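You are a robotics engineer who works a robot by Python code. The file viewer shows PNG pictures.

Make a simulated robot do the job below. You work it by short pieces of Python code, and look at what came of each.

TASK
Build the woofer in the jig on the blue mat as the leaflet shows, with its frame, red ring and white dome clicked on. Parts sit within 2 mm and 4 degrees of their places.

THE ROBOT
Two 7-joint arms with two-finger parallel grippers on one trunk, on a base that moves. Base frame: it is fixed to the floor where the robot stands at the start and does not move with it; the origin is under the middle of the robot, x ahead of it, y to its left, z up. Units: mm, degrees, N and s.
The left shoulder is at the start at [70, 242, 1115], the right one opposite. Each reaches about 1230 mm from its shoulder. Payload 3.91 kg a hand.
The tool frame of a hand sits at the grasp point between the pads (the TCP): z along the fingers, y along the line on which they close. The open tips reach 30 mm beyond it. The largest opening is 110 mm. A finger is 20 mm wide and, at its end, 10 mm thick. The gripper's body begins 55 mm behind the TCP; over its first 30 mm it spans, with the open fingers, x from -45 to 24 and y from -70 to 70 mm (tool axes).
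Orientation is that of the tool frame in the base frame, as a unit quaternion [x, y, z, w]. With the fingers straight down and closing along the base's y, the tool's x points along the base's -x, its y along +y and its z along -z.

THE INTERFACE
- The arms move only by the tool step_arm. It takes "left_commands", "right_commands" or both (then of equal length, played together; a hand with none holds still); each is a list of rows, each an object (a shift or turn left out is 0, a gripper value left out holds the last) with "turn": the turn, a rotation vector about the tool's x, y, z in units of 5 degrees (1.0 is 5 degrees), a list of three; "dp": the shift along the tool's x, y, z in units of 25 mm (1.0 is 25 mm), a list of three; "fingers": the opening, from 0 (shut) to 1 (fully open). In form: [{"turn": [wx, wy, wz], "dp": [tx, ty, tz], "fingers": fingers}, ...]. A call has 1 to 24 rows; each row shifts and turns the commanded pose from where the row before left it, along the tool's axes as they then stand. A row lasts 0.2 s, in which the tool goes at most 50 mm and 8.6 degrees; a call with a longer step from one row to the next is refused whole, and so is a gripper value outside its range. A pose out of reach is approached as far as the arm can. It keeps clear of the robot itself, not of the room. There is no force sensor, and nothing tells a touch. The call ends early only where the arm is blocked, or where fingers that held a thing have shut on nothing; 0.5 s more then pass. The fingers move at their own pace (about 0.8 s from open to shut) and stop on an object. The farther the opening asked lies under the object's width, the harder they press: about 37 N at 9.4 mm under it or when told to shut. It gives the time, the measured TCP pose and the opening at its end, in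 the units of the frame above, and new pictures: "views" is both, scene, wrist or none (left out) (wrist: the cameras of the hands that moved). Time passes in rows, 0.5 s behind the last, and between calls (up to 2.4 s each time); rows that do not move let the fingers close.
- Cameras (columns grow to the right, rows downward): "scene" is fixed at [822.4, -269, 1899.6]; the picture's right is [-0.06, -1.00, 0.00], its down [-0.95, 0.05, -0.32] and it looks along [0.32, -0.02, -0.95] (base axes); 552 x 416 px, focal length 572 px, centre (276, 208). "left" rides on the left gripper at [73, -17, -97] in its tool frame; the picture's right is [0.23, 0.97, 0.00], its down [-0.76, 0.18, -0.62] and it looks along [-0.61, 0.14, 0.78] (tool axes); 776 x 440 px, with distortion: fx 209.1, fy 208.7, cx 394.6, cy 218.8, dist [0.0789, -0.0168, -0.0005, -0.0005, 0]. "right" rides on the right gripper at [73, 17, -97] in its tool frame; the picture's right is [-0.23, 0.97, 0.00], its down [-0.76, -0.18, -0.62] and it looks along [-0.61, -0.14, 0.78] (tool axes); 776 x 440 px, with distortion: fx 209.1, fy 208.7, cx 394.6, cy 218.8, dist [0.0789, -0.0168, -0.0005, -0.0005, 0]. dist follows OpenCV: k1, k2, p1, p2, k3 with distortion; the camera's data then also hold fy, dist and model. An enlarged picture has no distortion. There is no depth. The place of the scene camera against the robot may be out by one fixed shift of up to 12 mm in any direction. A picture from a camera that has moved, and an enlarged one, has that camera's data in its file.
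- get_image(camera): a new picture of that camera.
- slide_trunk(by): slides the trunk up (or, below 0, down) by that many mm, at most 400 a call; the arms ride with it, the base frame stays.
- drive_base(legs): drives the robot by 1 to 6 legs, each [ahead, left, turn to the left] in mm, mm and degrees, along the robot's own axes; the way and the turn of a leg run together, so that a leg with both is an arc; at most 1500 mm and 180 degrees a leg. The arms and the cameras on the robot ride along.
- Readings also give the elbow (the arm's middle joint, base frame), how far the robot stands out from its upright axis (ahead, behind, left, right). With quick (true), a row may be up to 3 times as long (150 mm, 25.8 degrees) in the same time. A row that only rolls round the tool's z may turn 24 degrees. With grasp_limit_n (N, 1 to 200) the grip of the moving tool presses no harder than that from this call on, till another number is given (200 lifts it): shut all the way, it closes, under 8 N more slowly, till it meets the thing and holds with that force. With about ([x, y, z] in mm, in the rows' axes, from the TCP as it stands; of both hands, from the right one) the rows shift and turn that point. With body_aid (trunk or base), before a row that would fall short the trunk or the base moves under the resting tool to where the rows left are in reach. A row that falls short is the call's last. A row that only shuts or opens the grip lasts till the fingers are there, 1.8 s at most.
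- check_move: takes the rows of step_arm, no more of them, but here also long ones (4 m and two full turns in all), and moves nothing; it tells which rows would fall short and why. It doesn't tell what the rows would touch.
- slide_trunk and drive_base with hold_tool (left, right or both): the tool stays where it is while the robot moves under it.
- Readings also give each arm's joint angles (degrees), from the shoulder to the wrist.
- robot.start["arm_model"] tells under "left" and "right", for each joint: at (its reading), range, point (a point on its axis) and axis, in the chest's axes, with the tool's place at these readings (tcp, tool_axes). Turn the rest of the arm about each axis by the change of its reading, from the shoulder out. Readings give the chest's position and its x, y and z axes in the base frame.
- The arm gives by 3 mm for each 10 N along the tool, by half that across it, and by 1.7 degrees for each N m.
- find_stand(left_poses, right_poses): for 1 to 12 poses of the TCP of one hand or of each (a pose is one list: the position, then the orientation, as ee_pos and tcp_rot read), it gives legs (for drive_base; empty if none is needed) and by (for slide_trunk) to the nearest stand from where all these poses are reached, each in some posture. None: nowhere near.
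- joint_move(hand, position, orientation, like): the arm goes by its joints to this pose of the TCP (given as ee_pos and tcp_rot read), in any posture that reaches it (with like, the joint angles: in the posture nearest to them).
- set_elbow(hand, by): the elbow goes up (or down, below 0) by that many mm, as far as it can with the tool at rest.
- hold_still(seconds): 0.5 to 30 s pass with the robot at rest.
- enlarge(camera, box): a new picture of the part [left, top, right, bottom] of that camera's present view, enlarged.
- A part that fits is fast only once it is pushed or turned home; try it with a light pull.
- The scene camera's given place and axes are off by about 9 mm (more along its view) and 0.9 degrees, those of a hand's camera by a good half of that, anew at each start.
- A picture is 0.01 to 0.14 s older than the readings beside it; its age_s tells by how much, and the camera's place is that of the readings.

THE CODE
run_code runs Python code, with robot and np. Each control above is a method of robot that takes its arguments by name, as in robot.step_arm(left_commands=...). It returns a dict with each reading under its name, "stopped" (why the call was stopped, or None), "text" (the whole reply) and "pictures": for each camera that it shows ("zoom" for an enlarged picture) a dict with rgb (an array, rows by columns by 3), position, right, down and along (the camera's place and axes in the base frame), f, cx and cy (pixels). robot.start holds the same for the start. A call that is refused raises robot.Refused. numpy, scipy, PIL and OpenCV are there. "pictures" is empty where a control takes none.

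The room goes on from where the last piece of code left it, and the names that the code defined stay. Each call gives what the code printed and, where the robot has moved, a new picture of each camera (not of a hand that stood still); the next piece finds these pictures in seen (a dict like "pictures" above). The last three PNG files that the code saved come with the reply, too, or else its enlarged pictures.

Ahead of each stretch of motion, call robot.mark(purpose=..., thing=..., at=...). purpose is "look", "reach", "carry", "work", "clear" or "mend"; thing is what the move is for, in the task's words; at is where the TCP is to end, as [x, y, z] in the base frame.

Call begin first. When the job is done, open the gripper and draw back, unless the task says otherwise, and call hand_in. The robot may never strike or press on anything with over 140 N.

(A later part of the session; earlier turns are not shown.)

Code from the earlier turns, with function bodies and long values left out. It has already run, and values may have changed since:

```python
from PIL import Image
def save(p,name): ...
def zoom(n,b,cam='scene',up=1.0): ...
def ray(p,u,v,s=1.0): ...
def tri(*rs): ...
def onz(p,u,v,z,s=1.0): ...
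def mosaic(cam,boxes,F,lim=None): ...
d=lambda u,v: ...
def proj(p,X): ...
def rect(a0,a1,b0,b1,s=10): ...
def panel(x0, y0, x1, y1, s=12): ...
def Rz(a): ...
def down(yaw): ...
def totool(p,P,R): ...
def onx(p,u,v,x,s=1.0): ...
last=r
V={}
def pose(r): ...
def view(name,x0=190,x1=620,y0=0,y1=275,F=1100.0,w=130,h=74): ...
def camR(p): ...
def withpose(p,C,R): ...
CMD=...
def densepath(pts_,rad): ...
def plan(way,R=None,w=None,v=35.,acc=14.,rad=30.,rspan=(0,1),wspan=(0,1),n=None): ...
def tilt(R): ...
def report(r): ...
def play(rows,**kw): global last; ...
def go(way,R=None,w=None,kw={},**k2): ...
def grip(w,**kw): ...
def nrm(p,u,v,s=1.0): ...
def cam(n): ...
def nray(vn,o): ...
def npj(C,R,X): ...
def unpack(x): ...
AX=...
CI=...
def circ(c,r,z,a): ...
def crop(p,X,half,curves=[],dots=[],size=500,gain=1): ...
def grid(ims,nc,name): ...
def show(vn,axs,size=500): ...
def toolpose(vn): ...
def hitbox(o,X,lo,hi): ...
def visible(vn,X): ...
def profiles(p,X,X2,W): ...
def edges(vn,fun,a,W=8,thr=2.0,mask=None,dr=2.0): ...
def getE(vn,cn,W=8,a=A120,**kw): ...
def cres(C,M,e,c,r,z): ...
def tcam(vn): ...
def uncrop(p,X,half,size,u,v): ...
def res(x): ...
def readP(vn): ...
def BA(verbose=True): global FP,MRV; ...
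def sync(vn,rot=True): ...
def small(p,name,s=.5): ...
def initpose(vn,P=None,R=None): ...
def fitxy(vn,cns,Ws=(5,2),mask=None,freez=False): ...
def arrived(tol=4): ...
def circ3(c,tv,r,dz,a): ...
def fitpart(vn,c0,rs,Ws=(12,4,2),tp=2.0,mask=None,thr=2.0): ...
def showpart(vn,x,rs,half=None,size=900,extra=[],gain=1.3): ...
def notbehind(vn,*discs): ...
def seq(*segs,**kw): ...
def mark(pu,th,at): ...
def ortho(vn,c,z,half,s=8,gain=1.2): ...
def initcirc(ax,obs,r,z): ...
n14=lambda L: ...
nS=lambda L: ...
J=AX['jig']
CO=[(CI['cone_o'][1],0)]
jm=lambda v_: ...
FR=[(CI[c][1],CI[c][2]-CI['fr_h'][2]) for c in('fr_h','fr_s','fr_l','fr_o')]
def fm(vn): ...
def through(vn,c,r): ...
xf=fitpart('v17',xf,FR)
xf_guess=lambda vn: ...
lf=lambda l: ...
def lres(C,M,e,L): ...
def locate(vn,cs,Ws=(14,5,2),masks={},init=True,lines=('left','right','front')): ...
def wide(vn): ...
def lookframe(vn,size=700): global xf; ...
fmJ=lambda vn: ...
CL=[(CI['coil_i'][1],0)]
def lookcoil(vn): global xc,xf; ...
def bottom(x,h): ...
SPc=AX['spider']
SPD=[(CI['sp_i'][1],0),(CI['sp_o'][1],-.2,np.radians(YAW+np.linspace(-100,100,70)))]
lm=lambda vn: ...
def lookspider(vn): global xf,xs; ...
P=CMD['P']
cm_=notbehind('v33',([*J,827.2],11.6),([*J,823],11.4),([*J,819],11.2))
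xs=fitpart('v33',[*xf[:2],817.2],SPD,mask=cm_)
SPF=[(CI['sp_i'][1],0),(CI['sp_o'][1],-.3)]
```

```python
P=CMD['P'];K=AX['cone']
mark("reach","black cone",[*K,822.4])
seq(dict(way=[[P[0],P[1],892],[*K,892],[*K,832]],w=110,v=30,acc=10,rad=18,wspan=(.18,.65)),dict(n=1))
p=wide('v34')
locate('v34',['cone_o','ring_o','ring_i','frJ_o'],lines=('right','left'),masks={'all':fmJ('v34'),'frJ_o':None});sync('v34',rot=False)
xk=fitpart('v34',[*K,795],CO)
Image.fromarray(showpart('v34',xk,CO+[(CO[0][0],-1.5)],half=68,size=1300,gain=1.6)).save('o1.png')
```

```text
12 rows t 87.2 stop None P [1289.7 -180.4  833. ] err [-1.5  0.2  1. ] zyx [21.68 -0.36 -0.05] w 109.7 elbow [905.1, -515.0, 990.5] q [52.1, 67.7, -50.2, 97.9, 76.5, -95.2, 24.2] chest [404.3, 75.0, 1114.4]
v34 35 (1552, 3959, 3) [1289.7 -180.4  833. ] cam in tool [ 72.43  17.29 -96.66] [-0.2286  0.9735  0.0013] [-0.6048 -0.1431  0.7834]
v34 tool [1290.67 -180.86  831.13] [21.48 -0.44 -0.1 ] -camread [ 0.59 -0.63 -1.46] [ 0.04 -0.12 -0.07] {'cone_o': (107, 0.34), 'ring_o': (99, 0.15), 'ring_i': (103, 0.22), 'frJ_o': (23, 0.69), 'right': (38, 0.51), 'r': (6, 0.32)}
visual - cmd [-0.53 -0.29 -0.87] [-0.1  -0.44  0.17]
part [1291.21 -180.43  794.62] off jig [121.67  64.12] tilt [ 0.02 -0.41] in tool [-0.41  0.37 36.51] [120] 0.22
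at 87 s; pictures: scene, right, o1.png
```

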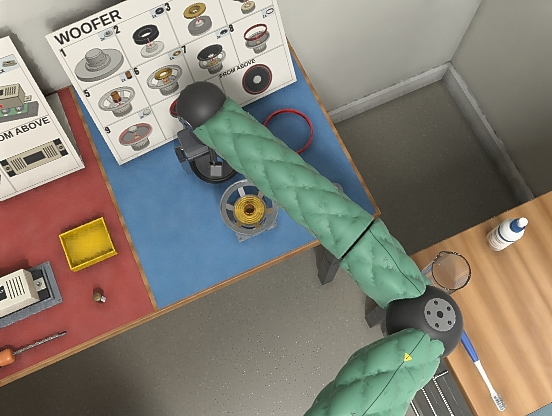

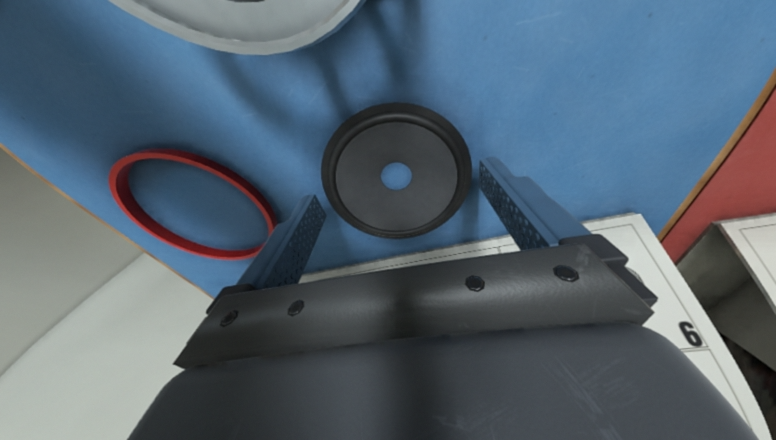

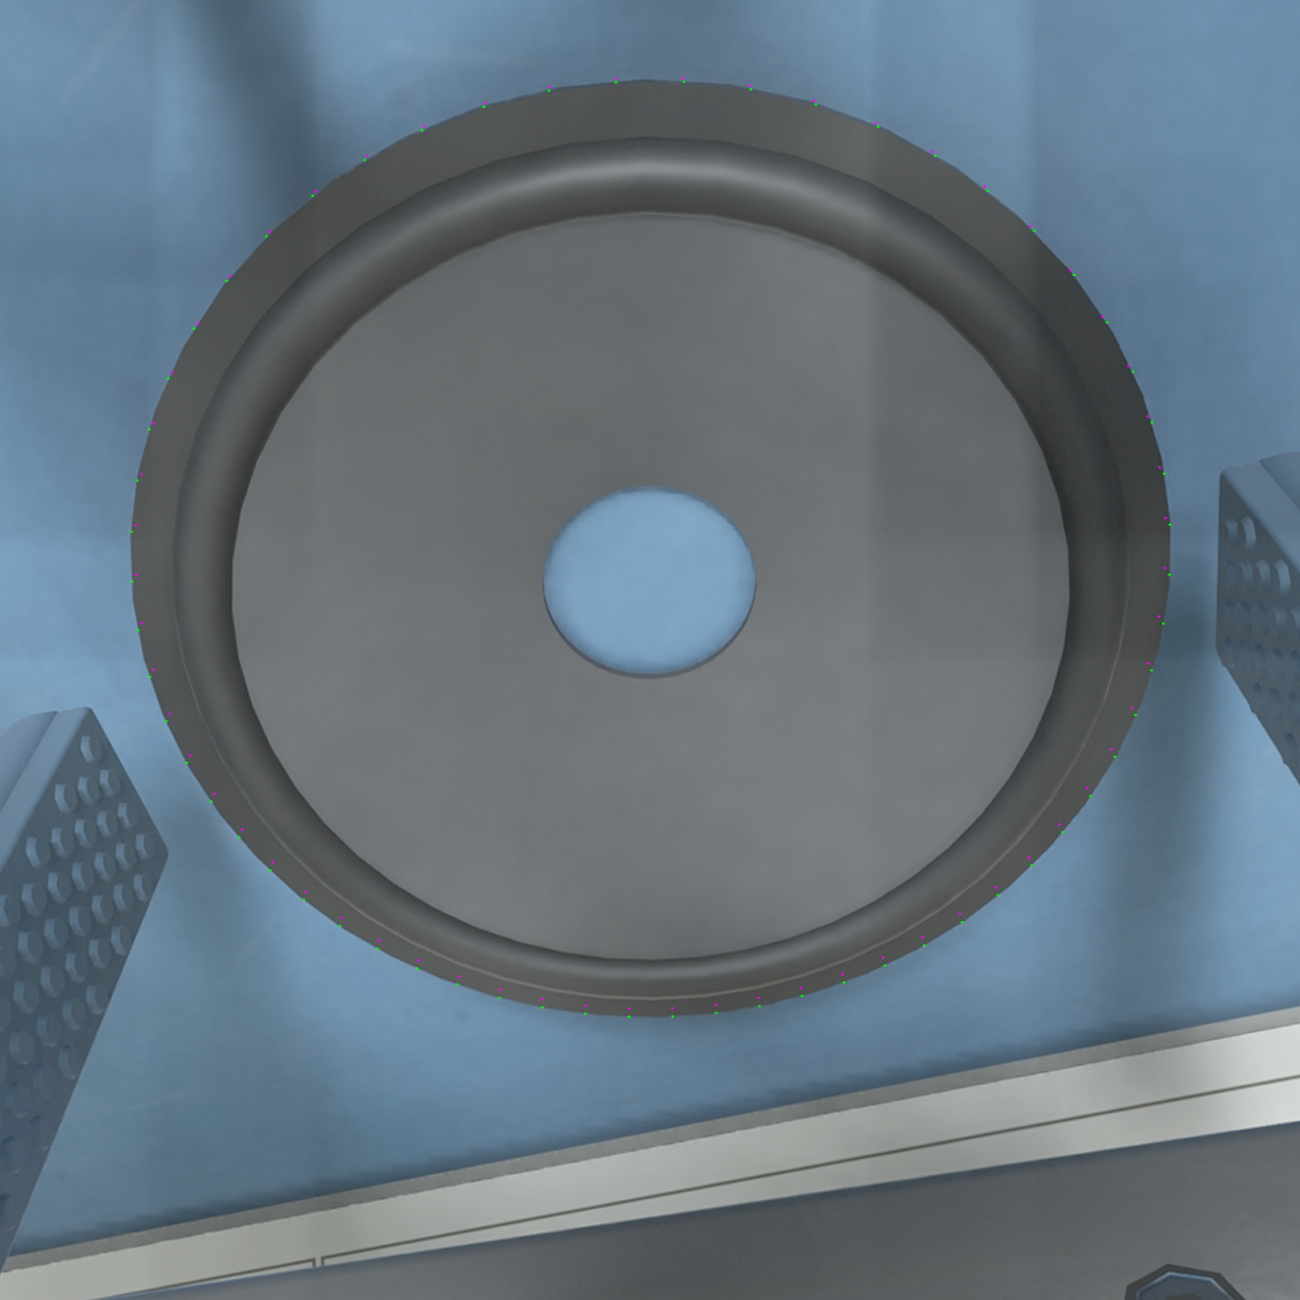

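```python
P=CMD['P'];R_=toolpose('v34')[1]
go([P+R_.apply([-.41,.27,9.2])],v=4,acc=3)
p=view('v35',x0=60,x1=560,y0=0,y1=280)
locate('v35',['ring_o','ring_i','cone_o'],lines=('right',),masks={'all':fmJ('v35')});sync('v35',rot=False)
xk=fitpart('v35',xk,CO)
Image.fromarray(showpart('v35',xk,CO,half=70,size=700,gain=1.6)).save('o1.png')
```

```text
4 rows t 88.4 stop None P [1290.  -181.5  824.9] err [-1. -1.  3.] zyx [21.56 -0.27 -0.18] w 109.7 elbow [907.4, -513.1, 991.9] q [52.4, 67.7, -51.6, 97.6, 76.4, -94.0, 24.2] chest [404.0, 74.4, 1113.1]
v35 25 (1417, 2484, 3) [1290.  -181.5  824.9] cam in tool [ 72.25  17.58 -94.91] [-0.2276  0.9737 -0.0015] [-0.6072 -0.1407  0.782 ]
v35 tool [1291.47 -180.97  822.29] [21.48 -0.4  -0.09] -camread [ 0.85 -0.34 -0.63] [ 0.01 -0.06 -0.01] {'ring_o': (99, 0.3), 'ring_i': (103, 0.23), 'cone_o': (109, 0.36), 'right': (25, 0.33), 'r': (6, 0.24)}
visual - cmd [ 0.44 -0.49  0.36] [-0.09 -0.4   0.17]
part [1291.19 -180.52  794.76] off jig [121.65  64.03] tilt [ 0.04 -0.3 ] in tool [ 0.26  0.63 27.53] [114] 0.26
at 88 s; pictures: scene, right, o1.png
```

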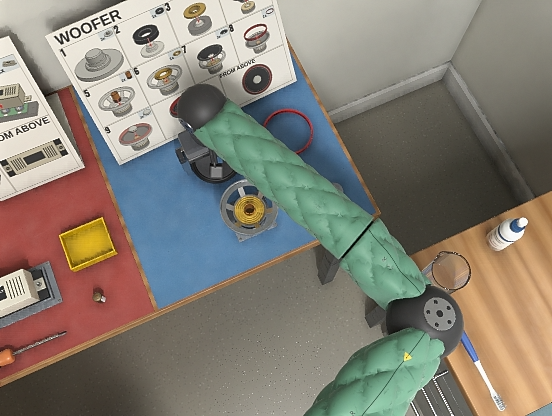

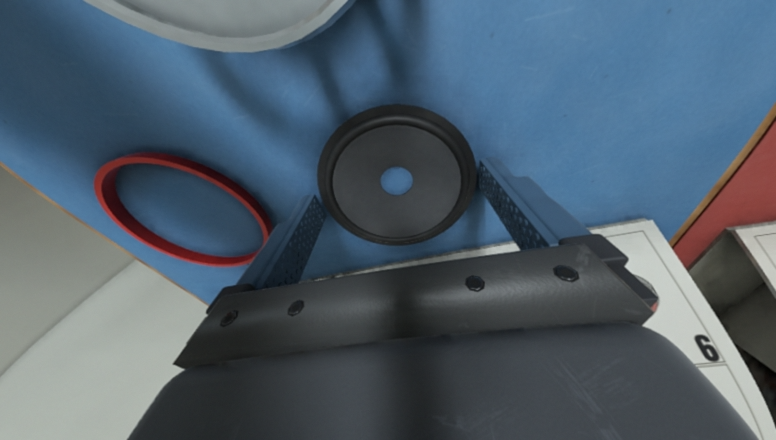

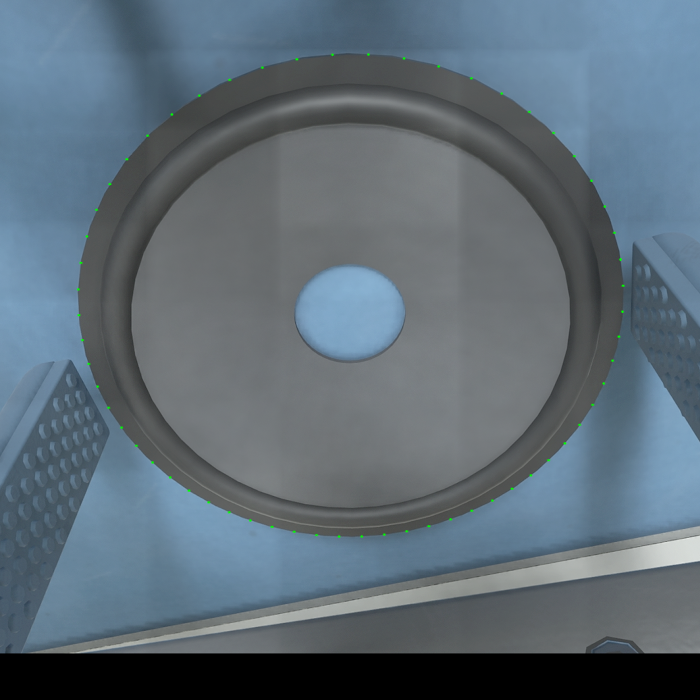

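```python
P=CMD['P']
go([P+R_.apply([.15,.4,.4])])
grip(0,grasp_limit_n=10)
mark("carry","black cone",[*J,874])
if 100<last['right_width']<108.5: go([CMD['P']+[0,0,10]],v=5,acc=3)
p=view('v36',x0=60,x1=560,y0=0,y1=280)
locate('v36',['ring_o','ring_i'],lines=('right',),masks={'all':fmJ('v36')});sync('v36',rot=False)
xk=fitpart('v36',toolpose('v36')[0]-[0,0,27.2],CO)
Image.fromarray(showpart('v36',xk,CO,half=70,size=700,gain=1.6)).save('o1.png')
```

```text
1 rows t 88.7 stop None P [1290.  -181.5  825. ] err [-1.2 -0.8  3.1] zyx [21.56 -0.27 -0.18] w 109.7 elbow [907.4, -513.1, 991.9] q [52.4, 67.7, -51.6, 97.6, 76.4, -94.0, 24.2] chest [404.0, 74.4, 1113.1]
t 89.7 stop None P [1289.5 -181.2  824.8] err [-1.7 -0.5  2.9] zyx [21.56 -0.02 -0.11] w 105.0 elbow [904.2, -515.9, 990.8] q [52.4, 67.7, -51.6, 97.5, 76.6, -94.1, 24.1] chest [404.0, 74.4, 1113.1]
4 rows t 90.8 stop None P [1289.4 -181.7  831.7] err [-1.8 -1.  -0.2] zyx [21.56 -0.02 -0.11] w 105.0 elbow [907.2, -514.1, 992.7] q [52.9, 67.7, -51.3, 97.6, 76.9, -94.9, 24.1] chest [404.0, 74.4, 1113.1]
v36 25 (1417, 2484, 3) [1289.4 -181.7  831.7] cam in tool [ 70.1   17.6  -97.41] [-0.2289  0.9734  0.0018] [-0.607  -0.1441  0.7816]
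v36 tool [1291.74 -180.56  831.61] [21.51 -0.16 -0.05] -camread [-0.39 -0.15 -0.66] [ 0.15 -0.    0.09] {'ring_o': (103, 0.17), 'ring_i': (110, 0.19), 'right': (28, 0.08), 'r': (6, 0.26)}
visual - cmd [ 0.56  0.09 -0.28] [-0.05 -0.16  0.19]
part [1291.09 -180.8   804.2 ] off jig [121.55  63.75] tilt [ 0.31 -0.26] in tool [ 0.76  0.07 27.41] [102] 0.25
at 91 s; pictures: scene, right, o1.png
```

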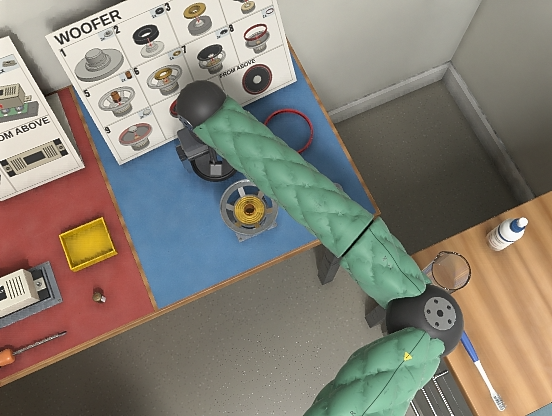

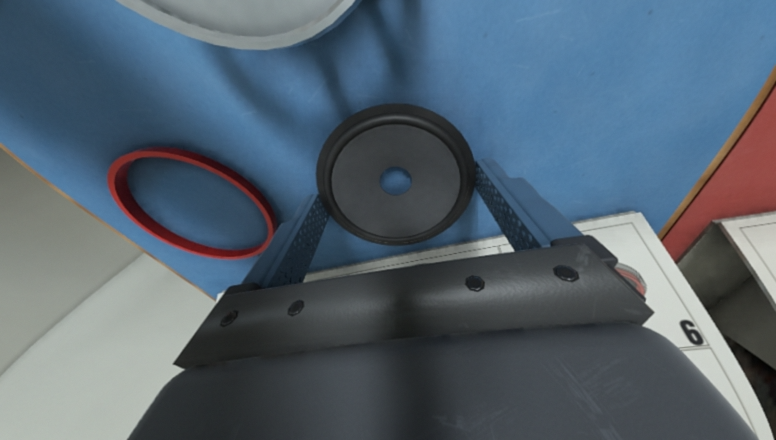

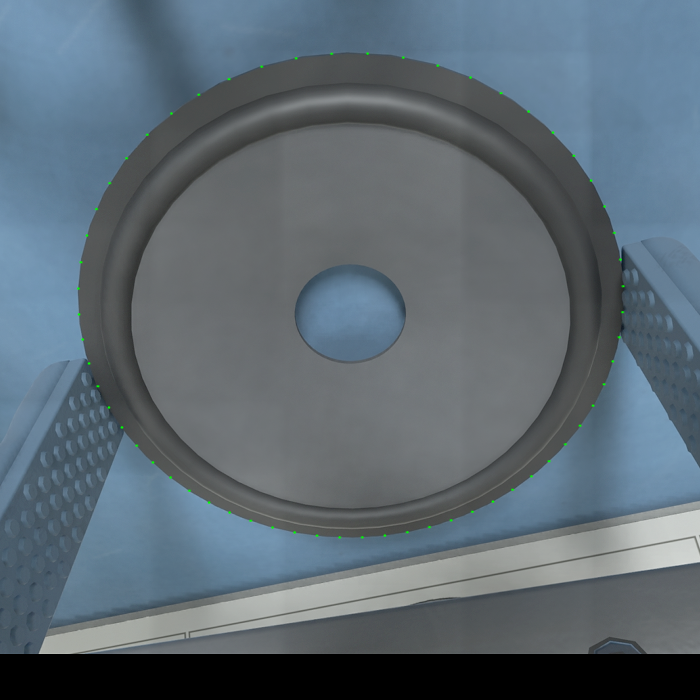

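```python
P=CMD['P'];FJ=AX['frJ'].copy();Jt=FJ+[.65,.2]
seq(dict(way=[[P[0],P[1],903],[*Jt,903],[*Jt,878.5]],v=24,acc=7,rad=15),dict(n=1))
def lookcone(vn,zt=27.4):
    global xk,xf
    p=wide(vn)
    P=readP(vn)[0];cm_=notbehind(vn,(P-[.6,.2,zt],55));om=lambda X:fmJ(vn)(X)&cm_(X)
    locate(vn,['ring_o','ring_i','sA','sB'],masks={'all':om})
    xk=fitpart(vn,toolpose(vn)[0]-[.6,.2,zt],CO)
    cm_=notbehind(vn,(xk[:3],54.3))
    locate(vn,['ring_o','ring_i','frJ_o'],masks={'all':om,'frJ_o':cm_},init=False,Ws=(3,2))
    xk=fitpart(vn,xk,CO,Ws=(4,2));print('off frame',(xk[:2]-FJ).round(2))
    Image.fromarray(showpart(vn,xk,CO,half=68,size=900,extra=['coJ','frJ_o'],gain=1.5)).save('o1.png')
lookcone('v37');sync('v37',rot=False)
```

```text
14 rows t 93.7 stop None P [1169.4 -244.8  879.8] err [-0.6 -0.3  1.3] zyx [21.56 -0.02 -0.11] w 105.0 elbow [808.0, -601.2, 1081.6] q [46.4, 84.5, -48.1, 114.5, 85.5, -89.8, 28.0] chest [402.3, 74.0, 1115.3]
v37 35 (1552, 3959, 3) [1169.4 -244.8  879.8] cam in tool [ 72.23  16.84 -96.01] [-0.226   0.9741 -0.0003] [-0.6075 -0.1408  0.7818]
v37 tool [1169.84 -243.73  878.12] [21.46 -0.1  -0.08] -camread [-0.5   0.87 -0.82] [ 0.01  0.02 -0.13] {'ring_o': (24, 0.08), 'ring_i': (24, 0.08), 'left': (61, 0.16), 'right': (58, 0.13), 'front': (41, 0.19), 'r': (6, 0.33)}
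part [1169.1  -243.98  850.77] off jig [-0.44  0.58] tilt [ 0.26 -0.2 ] in tool [ 0.81  0.1  27.35] [100] 0.27
v37 tool [1169.83 -243.69  878.12] [21.45 -0.1  -0.08] -camread [-0.51  0.92 -0.82] [ 0.01  0.02 -0.13] {'ring_o': (24, 0.09), 'ring_i': (24, 0.07), 'frJ_o': (52, 0.24), 'left': (61, 0.18), 'right': (58, 0.13), 'front': (41, 0.16), 'r': (6, 0.33)}
part [1169.09 -243.93  850.77] off jig [-0.45  0.62] tilt [ 0.26 -0.2 ] in tool [ 0.81  0.1  27.35] [100] 0.26
off frame [-0.25  0.79]
visual - cmd [-0.16  0.83 -0.38] [-0.08 -0.1   0.14]
at 94 s; pictures: scene, right, o1.png
```

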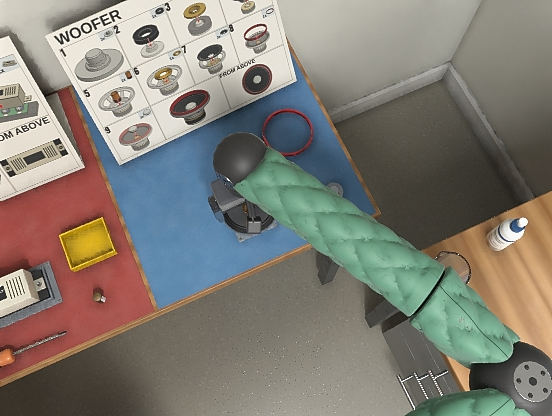

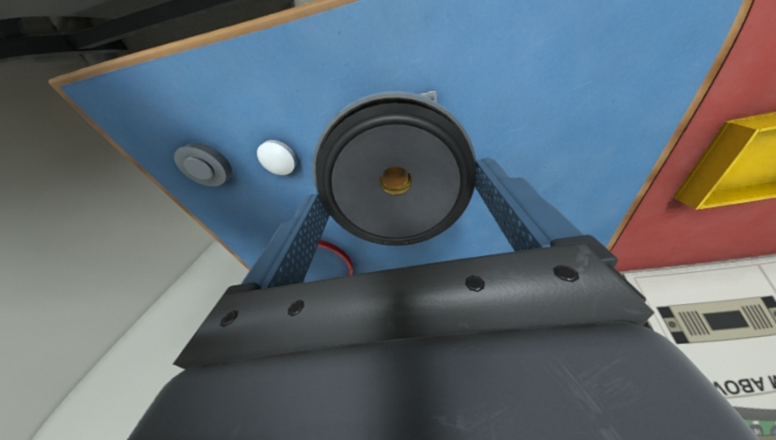

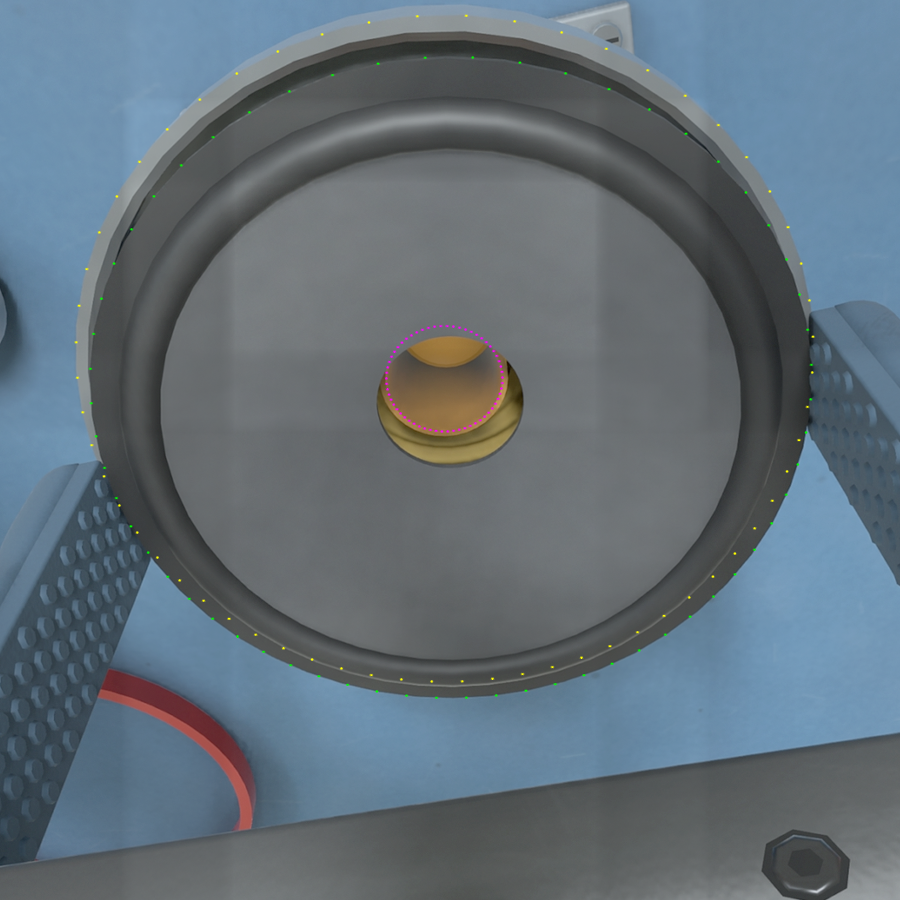

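```python
P=CMD['P'];d_=FJ+[.08,0]-xk[:2]
seq(dict(way=[np.r_[P[:2]+d_,873.9]],v=2.5,acc=2),dict(n=1))
lookcone('v38');sync('v38',rot=False)
```

```text
4 rows t 94.9 stop None P [1168.7 -245.8  876.9] err [-1.5 -1.3  3. ] zyx [21.56 -0.02 -0.11] w 105.0 elbow [807.2, -601.3, 1079.6] q [46.1, 84.6, -48.3, 114.5, 85.3, -89.4, 27.9] chest [402.1, 74.1, 1115.4]
v38 35 (1552, 3959, 3) [1168.7 -245.8  876.9] cam in tool [ 71.99  16.64 -94.81] [-0.2276  0.9737 -0.0002] [-0.608  -0.1419  0.7811]
v38 tool [1169.61 -244.64  874.82] [21.45 -0.15 -0.08] -camread [-0.45  1.17 -0.1 ] [ 0.    0.03 -0.04] {'ring_o': (22, 0.09), 'ring_i': (22, 0.09), 'left': (61, 0.18), 'right': (57, 0.15), 'front': (41, 0.19), 'r': (6, 0.17)}
part [1168.89 -244.88  847.45] off jig [-0.65 -0.33] tilt [ 0.26 -0.27] in tool [ 0.81  0.1  27.37] [99] 0.25
v38 tool [1169.62 -244.61  874.82] [21.45 -0.15 -0.09] -camread [-0.44  1.2  -0.1 ] [-0.    0.03 -0.05] {'ring_o': (22, 0.1), 'ring_i': (22, 0.09), 'frJ_o': (54, 0.24), 'left': (61, 0.21), 'right': (57, 0.15), 'front': (41, 0.16), 'r': (6, 0.18)}
part [1168.9  -244.85  847.45] off jig [-0.64 -0.3 ] tilt [ 0.26 -0.27] in tool [ 0.81  0.1  27.37] [99] 0.25
off frame [-0.44 -0.13]
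visual - cmd [-0.54 -0.14  0.92] [-0.09 -0.15  0.14]
at 95 s; pictures: scene, right, o1.png
```

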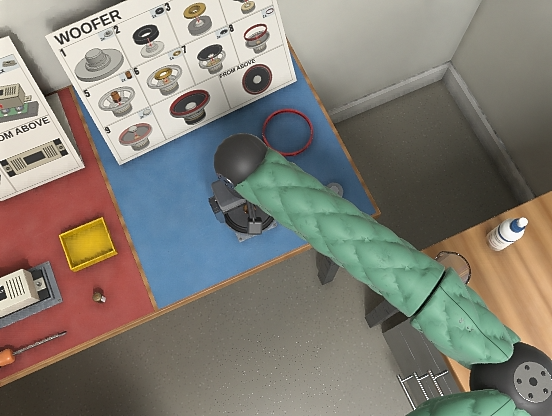

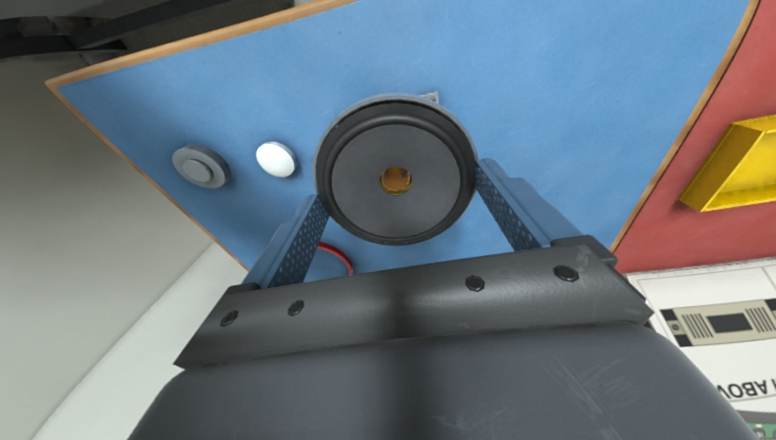

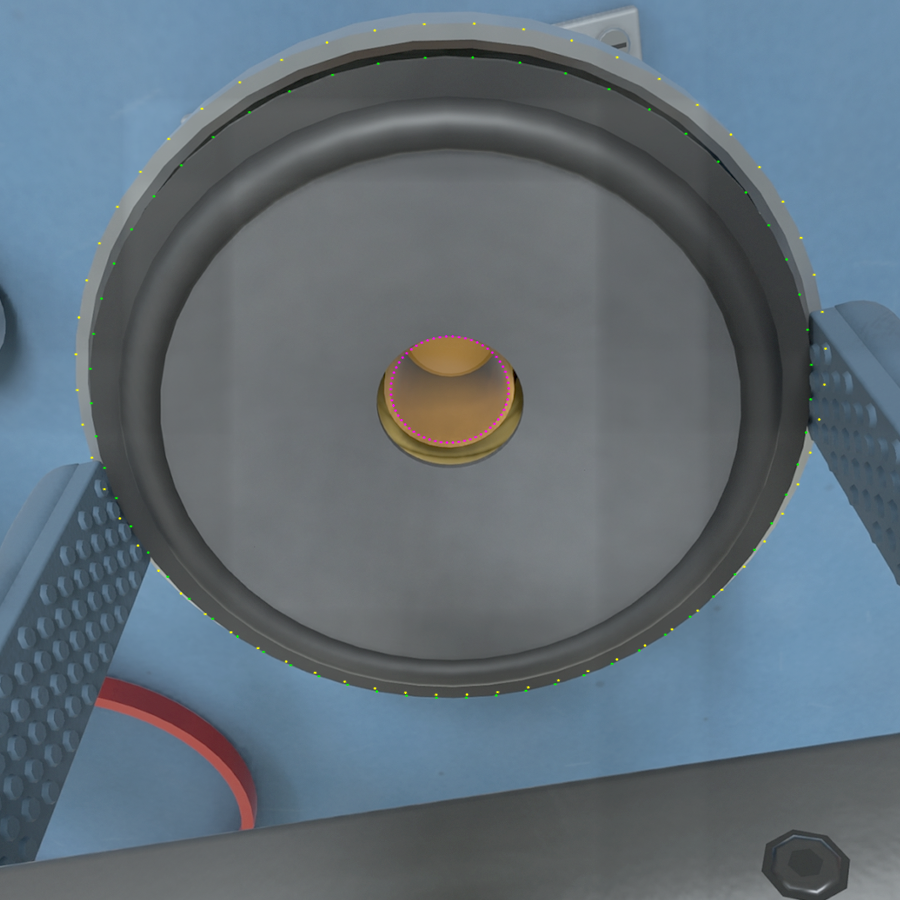

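```python
P=CMD['P']
go([P+[.4,.08,-.8]])
lookcone('v39');sync('v39',rot=False)
```

```text
1 rows t 95.6 stop None P [1168.6 -244.8  875.3] err [-1.4 -0.3  1.3] zyx [21.56 -0.02 -0.11] w 105.0 elbow [806.9, -603.1, 1078.9] q [46.1, 84.5, -48.3, 114.4, 85.2, -89.3, 27.9] chest [402.0, 74.1, 1115.4]
v39 35 (1552, 3959, 3) [1168.6 -244.8  875.3] cam in tool [ 72.32  16.88 -95.11] [-0.2269  0.974   0.0013] [-0.6069 -0.1425  0.7819]
v39 tool [1169.93 -244.55  873.81] [21.46 -0.14 -0.08] -camread [0.47 0.28 0.28] [ 0.1  -0.02 -0.08] {'ring_o': (22, 0.08), 'ring_i': (22, 0.09), 'left': (61, 0.18), 'right': (57, 0.15), 'front': (41, 0.19), 'r': (6, 0.19)}
part [1169.2  -244.8   846.48] off jig [-0.34 -0.24] tilt [ 0.24 -0.2 ] in tool [ 0.82  0.1  27.33] [99] 0.25
v39 tool [1169.93 -244.53  873.81] [21.45 -0.14 -0.09] -camread [0.48 0.3  0.28] [ 0.09 -0.02 -0.08] {'ring_o': (22, 0.07), 'ring_i': (22, 0.08), 'frJ_o': (58, 0.28), 'left': (61, 0.2), 'right': (57, 0.14), 'front': (41, 0.14), 'r': (6, 0.2)}
part [1169.2  -244.77  846.48] off jig [-0.34 -0.22] tilt [ 0.23 -0.2 ] in tool [ 0.82  0.1  27.33] [99] 0.25
off frame [-0.14 -0.05]
visual - cmd [-0.08  0.   -0.21] [-0.09 -0.14  0.14]
at 96 s; pictures: scene, o1.png
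```

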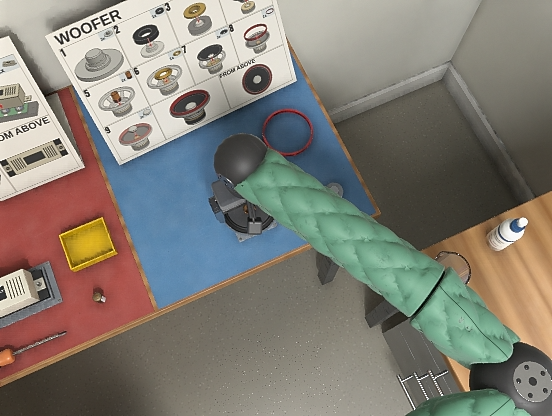

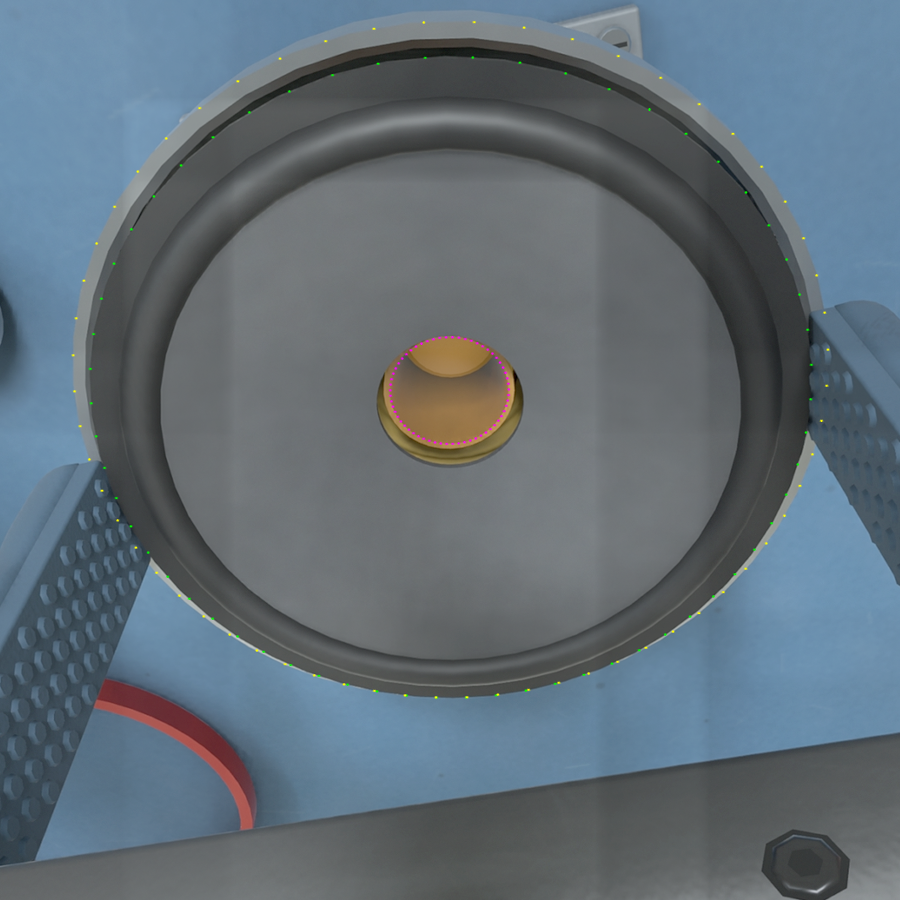

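```python
mark("clear","black cone",CMD['P']);grip(110)
p=wide('v40')
locate('v40',['ring_o','ring_i'],masks={'all':fmJ('v40')});sync('v40',rot=False)
x2=fitpart('v40',xf,FR[3:])
xr_=fitpart('v34',[*K,795],CO);CS=[(CI['cone_s'][1],0)];xr2=fitpart('v34',[*K,795.3],CS)
xk=fitpart('v40',[*FJ,839],CS);xc=fitpart('v40',[*J,827.2],CL)
Image.fromarray(showpart('v40',xk,CS+[(53,-.3)],half=68,size=1200,extra=['coJ','frJ_o'],gain=1.5)).save('o1.png')
```

```text
t 96.1 stop None P [1168.9 -245.2  875.4] err [-1.  -0.7  1.6] zyx [21.56  0.   -0.  ] w 110.0 elbow [806.9, -603.1, 1078.9] q [46.1, 84.5, -48.3, 114.3, 85.3, -89.4, 27.9] chest [402.1, 74.1, 1115.4]
v40 35 (1552, 3959, 3) [1168.9 -245.2  875.4] cam in tool [ 72.2   17.03 -95.2 ] [-0.2271  0.9739  0.0026] [-0.6056 -0.1433  0.7827]
v40 tool [1170.31 -244.65  873.88] [21.46 -0.05 -0.05] -camread [0.61 0.54 0.27] [ 0.1  -0.02 -0.07] {'ring_o': (24, 0.08), 'ring_i': (24, 0.08), 'left': (61, 0.18), 'right': (56, 0.16), 'front': (40, 0.2), 'r': (6, 0.29)}
visual - cmd [ 0.38 -0.13  0.07] [-0.05 -0.05  0.14]
part [1169.31 -244.78  807.24] off jig [-0.23 -0.23] tilt [-0.07  0.02] in tool [ 1.01  0.32 66.64] [104] 0.18
part [1291.21 -180.43  794.62] off jig [121.67  64.12] tilt [ 0.02 -0.41] in tool [-0.41  0.37 36.51] [120] 0.22
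part [1291.2  -180.43  794.94] off jig [121.66  64.13] tilt [-0.02 -0.39] in tool [-0.41  0.37 36.19] [120] 0.2
part [1169.66 -244.82  838.36] off jig [ 0.13 -0.27] tilt [-0.06 -0.22] in tool [ 0.68  0.12 35.52] [120] 0.2
part [1169.5  -244.88  827.35] off jig [-0.04 -0.32] tilt [-0.08 -0.18] in tool [ 0.87  0.14 46.53] [120] 0.05
at 96 s; pictures: scene, right, o1.png
```

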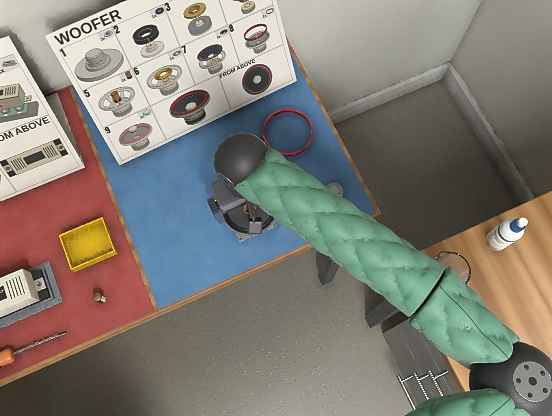

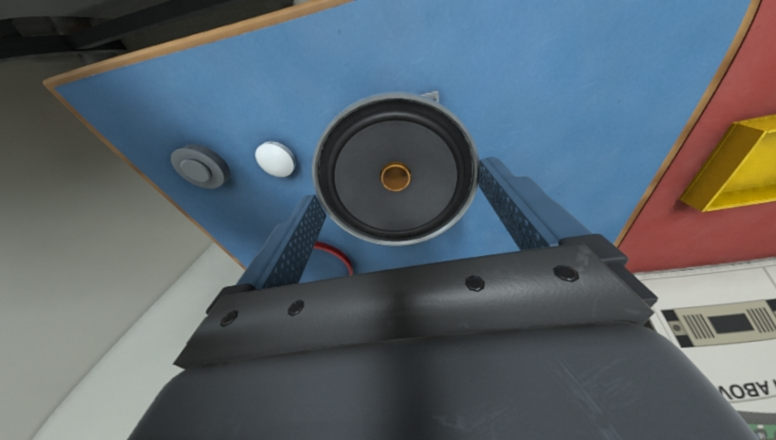

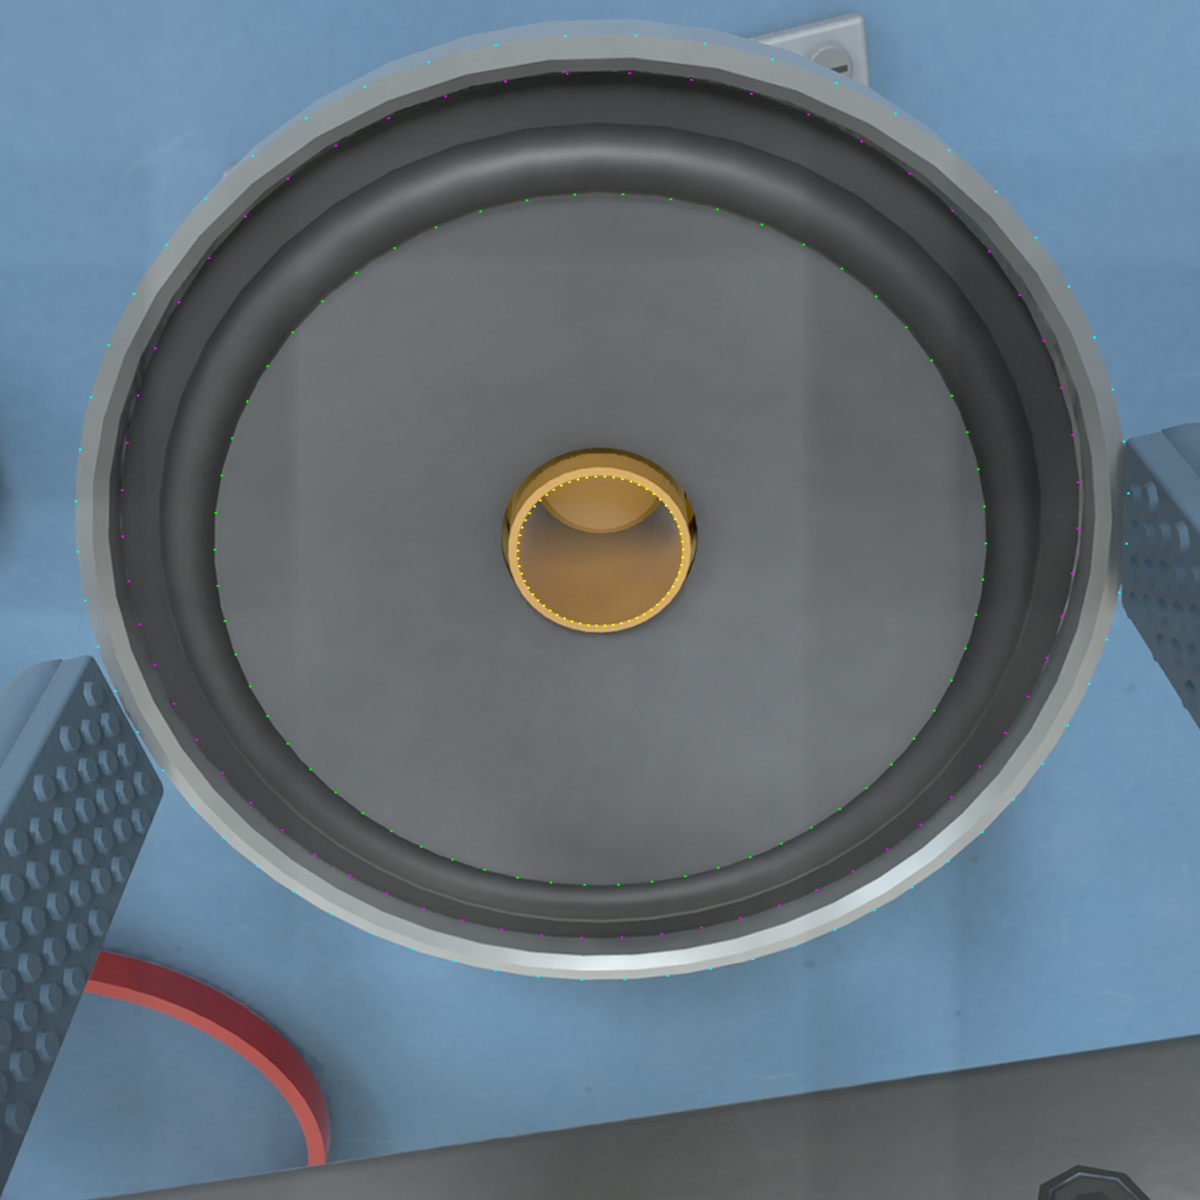

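```python
FJ=x2[:2].copy();AX['frJ']=FJ.copy()
P=CMD['P'];G=AX['ring']
mark("reach","red ring",[*G,815])
seq(dict(way=[[P[0],P[1],892],[*(G-(G-FJ)*.25),885],[*G,850],[*G,824.5]],v=30,acc=10,rad=25),dict(n=1))
p=wide('v41')
locate('v41',['ring_o','ring_i','frJ_o'],lines=('right',),masks={'all':fmJ('v41'),'frJ_o':None});sync('v41',rot=False)
RG=[(CI['ring_o'][1],0),(CI['ring_i'][1],0)]
xg=fitpart('v41',[*G,CI['ring_o'][2]],RG)
Image.fromarray(showpart('v41',xg,RG+[(RG[1][0],-9)],half=68,size=1000)).save('o1.png')
```

```text
12 rows t 98.6 stop None P [1348.5 -333.3  825.9] err [ 0.1 -1.3  1.4] zyx [21.56  0.11 -0.02] w 110.0 elbow [881.8, -542.4, 1013.7] q [51.7, 72.1, -49.6, 83.9, 78.5, -91.8, 7.0] chest [403.6, 74.1, 1113.6]
v41 35 (1552, 3959, 3) [1348.5 -333.3  825.9] cam in tool [ 72.95  17.28 -97.55] [-0.2263  0.974  -0.0005] [-0.6075 -0.1408  0.7818]
v41 tool [1348.67 -332.64  824.96] [21.58  0.04  0.01] -camread [ 0.05  0.31 -1.62] [-0.    0.02  0.01] {'ring_o': (120, 0.21), 'ring_i': (120, 0.18), 'right': (33, 0.11), 'r': (6, 0.08)}
visual - cmd [ 0.24 -0.62  0.46] [0.01 0.04 0.26]
part [1348.43 -332.03  788.  ] off jig [178.89 -87.47] tilt [ 0.01 -0.  ] in tool [-0.03  0.65 36.96] [120, 120] 0.19
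at 99 s; pictures: scene, right, o1.png
```

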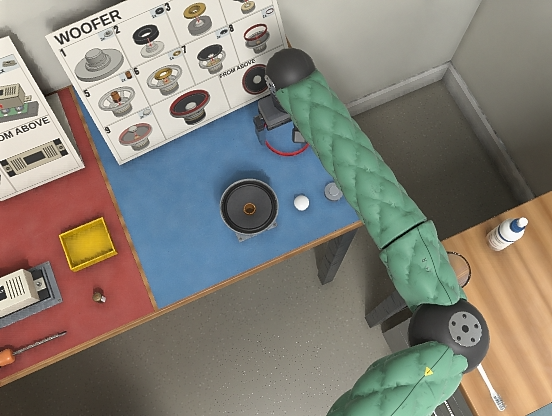

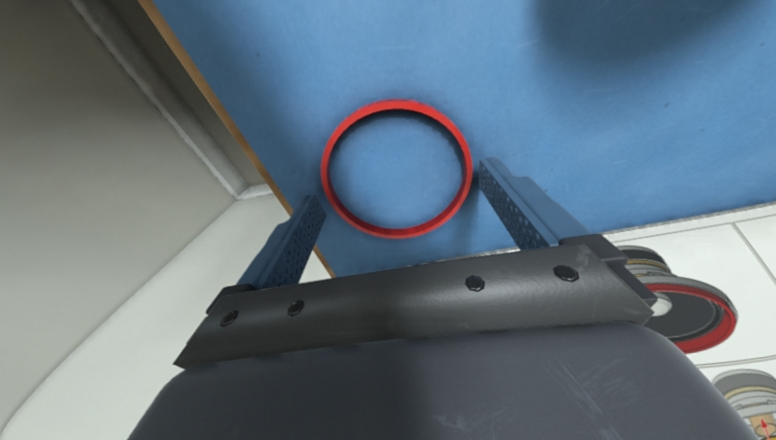

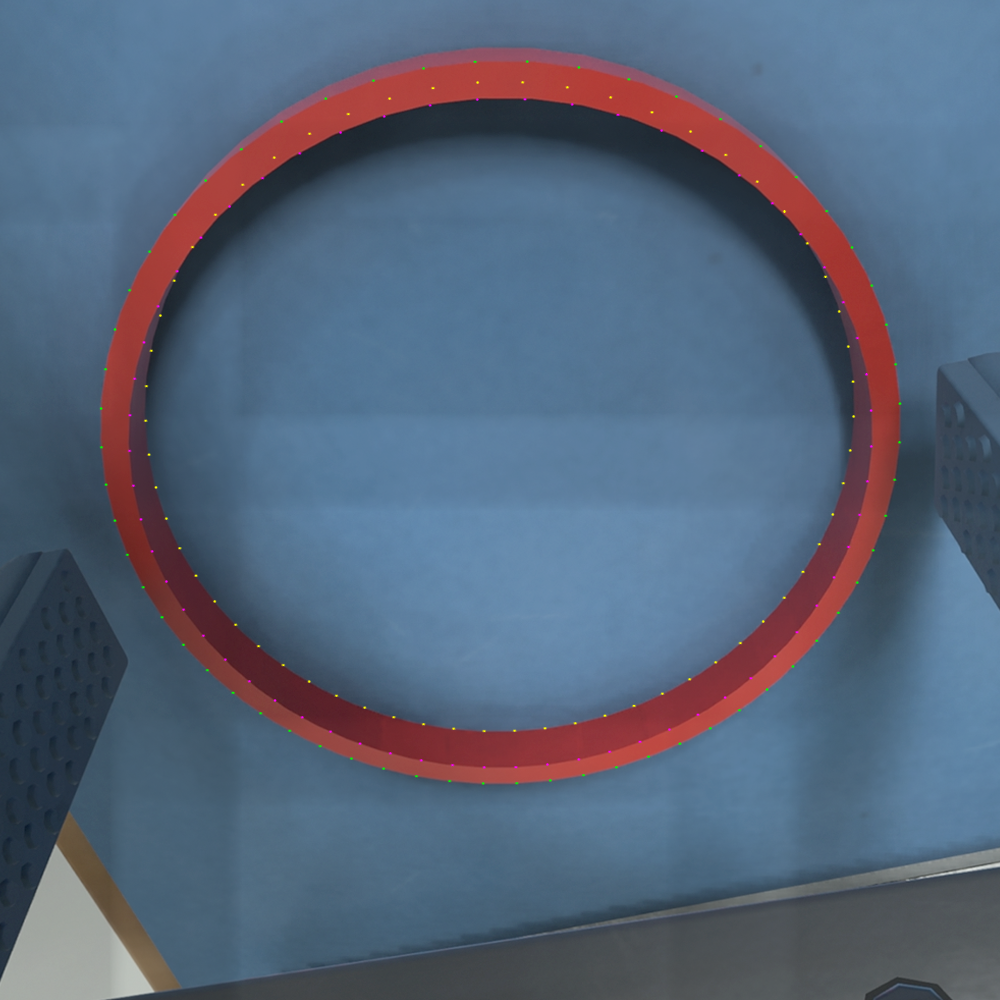

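```python
P=CMD['P'];R_=toolpose('v41')[1]
go([P+R_.apply([-.03,.5,9.7])],v=4,acc=3)
p=view('v42',x0=60,x1=560,y0=0,y1=280)
locate('v42',['ring_o','ring_i'],lines=('right',));sync('v42',rot=False)
xg=fitpart('v42',xg,RG);zt=toolpose('v42')[0][2]-xg[2]
if 26.6<zt<27.9:
    grip(0,grasp_limit_n=30)
    p=view('v43',x0=60,x1=560,y0=0,y1=280);locate('v43',['ring_o','ring_i'],lines=('right',));xg=fitpart('v43',xg,RG)
Image.fromarray(showpart(list(V)[-1],xg,RG,half=70,size=600)).save('o1.png')
```

```text
4 rows t 99.9 stop None P [1346.3 -332.3  816.1] err [-2.2 -0.1  0.8] zyx [21.56  0.   -0.  ] w 110.0 elbow [882.1, -541.8, 1012.1] q [51.0, 72.0, -49.7, 83.8, 78.3, -90.9, 7.1] chest [403.6, 74.2, 1113.6]
v42 25 (1417, 2484, 3) [1346.3 -332.3  816.1] cam in tool [ 70.91  16.2  -96.4 ] [-0.2275  0.9738  0.0007] [-0.6065 -0.1422  0.7822]
v42 tool [1348.05 -331.53  815.02] [21.6  -0.11 -0.01] -camread [-0.61  0.91 -0.56] [ 0.03 -0.04  0.1 ] {'ring_o': (113, 0.19), 'ring_i': (120, 0.17), 'right': (33, 0.08), 'r': (6, 0.29)}
visual - cmd [-0.45  0.64 -0.25] [-0.01 -0.11  0.28]
part [1348.43 -332.02  788.02] off jig [178.89 -87.47] tilt [-0.02  0.01] in tool [-0.12 -0.58 27.  ] [113, 120] 0.17
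t 100.6 stop None P [1348.  -334.   815.5] err [-0.  -2.5  0.5] zyx [21.56 -0.25 -0.07] w 105.0 elbow [879.5, -543.0, 1009.0] q [50.9, 72.1, -49.7, 83.9, 78.2, -90.6, 7.1] chest [403.6, 74.2, 1113.6]
v43 25 (1417, 2484, 3) [1348.  -334.   815.5] cam in tool [ 73.68  18.13 -96.21] [-0.2278  0.9737  0.0001] [-0.6084 -0.1424  0.7809]
v43 tool [1348.43 -332.13  814.31] [22.23 -0.05  0.1 ] -camread [ 1.14  1.15 -0.64] [0.15 0.38 0.75] {'ring_o': (102, 0.23), 'ring_i': (120, 0.18), 'right': (14, 1.52), 'r': (6, 0.67)}
part [1348.43 -332.02  788.02] off jig [178.89 -87.46] tilt [-0.04 -0.  ] in tool [ 0.    0.08 26.3 ] [102, 120] 0.18
at 101 s; pictures: scene, right, o1.png
```

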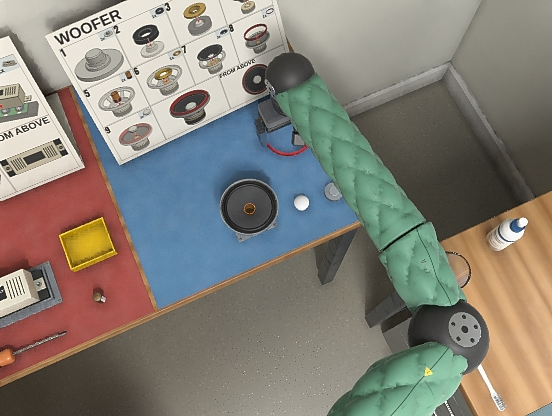

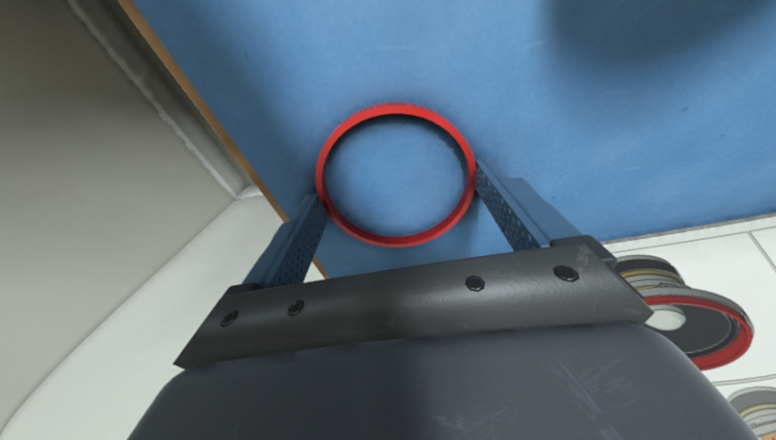

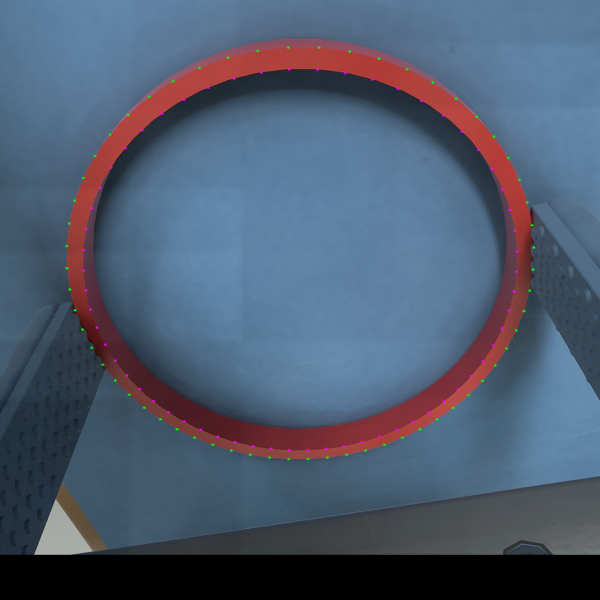

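```python
sync('v43',rot=False)
P=CMD['P'];Jt=FJ+[0,-.3];mark("carry","red ring",[*FJ,873.5])
seq(dict(way=[[P[0],P[1],850],[*(G+(FJ-G)*.3),897],[*Jt,897],[*Jt,881]],v=28,acc=8,rad=22),dict(n=1))
lm=lambda vn:notbehind(vn,([*AX['spider'],785],28))
def lookring(vn,zt=26.3,size=800):
    global xg,xk,x2
    p=wide(vn)
    P=readP(vn)[0];cm_=notbehind(vn,(P-[0,0,zt],55));om=lambda X:fmJ(vn)(X)&cm_(X)
    locate(vn,['coJ'],masks={'all':om,'coJ':None})
    print('ring',end=' ');xg=fitpart(vn,toolpose(vn)[0]-[0,0,zt],RG)
    cm_=notbehind(vn,(xg[:3],54.3),(xg[:3]-[0,0,4],54.3))
    print('frame',end=' ');x2=fitpart(vn,[*FJ,807.24],FR[3:],mask=cm_,tp=.1)
    print('cone',end=' ');xk=fitpart(vn,[1169.66,-244.82,838.36],CS,mask=through(vn,xg[:3],48.5))
    print('ring off frame',(xg[:2]-FJ).round(2))
    Image.fromarray(showpart(vn,xg,RG,half=68,size=size,extra=['coJ','frJ_o'],gain=1.4)).save('o1.png')
AX['coJ']=xc[:2].copy();CI['coJ'][2]=xc[2]
lookring('v44');sync('v44',rot=False)
```

```text
visual - cmd [ 0.38 -0.6  -0.71] [ 0.1  -0.06  0.92]
14 rows t 103.6 stop None P [1168.5 -246.   882. ] err [-0.8 -0.9  1. ] zyx [21.56  0.   -0.  ] w 105.0 elbow [805.3, -602.6, 1076.0] q [46.0, 84.6, -47.4, 114.6, 85.7, -90.2, 28.0] chest [403.2, 74.1, 1114.1]
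v44 35 (1552, 3959, 3) [1168.5 -246.   882. ] cam in tool [ 71.89  19.16 -95.8 ] [-0.2283  0.9735  0.001 ] [-0.6051 -0.1427  0.7833]
v44 tool [1169.01 -244.57  881.12] [21.45 -0.   -0.12] -camread [ 0.29 -0.73  0.37] [-0.05 -0.03 -0.01] {'coJ': (120, 0.05), 'left': (62, 0.15), 'right': (57, 0.16), 'front': (42, 0.17), 'r': (6, 0.17)}
ring part [1168.98 -244.55  854.82] off jig [-0.56  0.01] tilt [-0.26  0.03] in tool [-0.    0.09 26.3 ] [100, 120] 0.25
frame part [1169.32 -244.74  807.27] off jig [-0.22 -0.19] tilt [-0.01 -0.  ] in tool [-0.29 -0.12 73.85] [44] 0.19
cone part [1169.75 -244.81  838.43] off jig [ 0.21 -0.25] tilt [-0.09  0.03] in tool [-0.64 -0.41 42.69] [113] 0.17
ring off frame [-0.33  0.24]
visual - cmd [-0.3   0.51  0.12] [-0.12 -0.    0.13]
at 104 s; pictures: scene, right, o1.png
```

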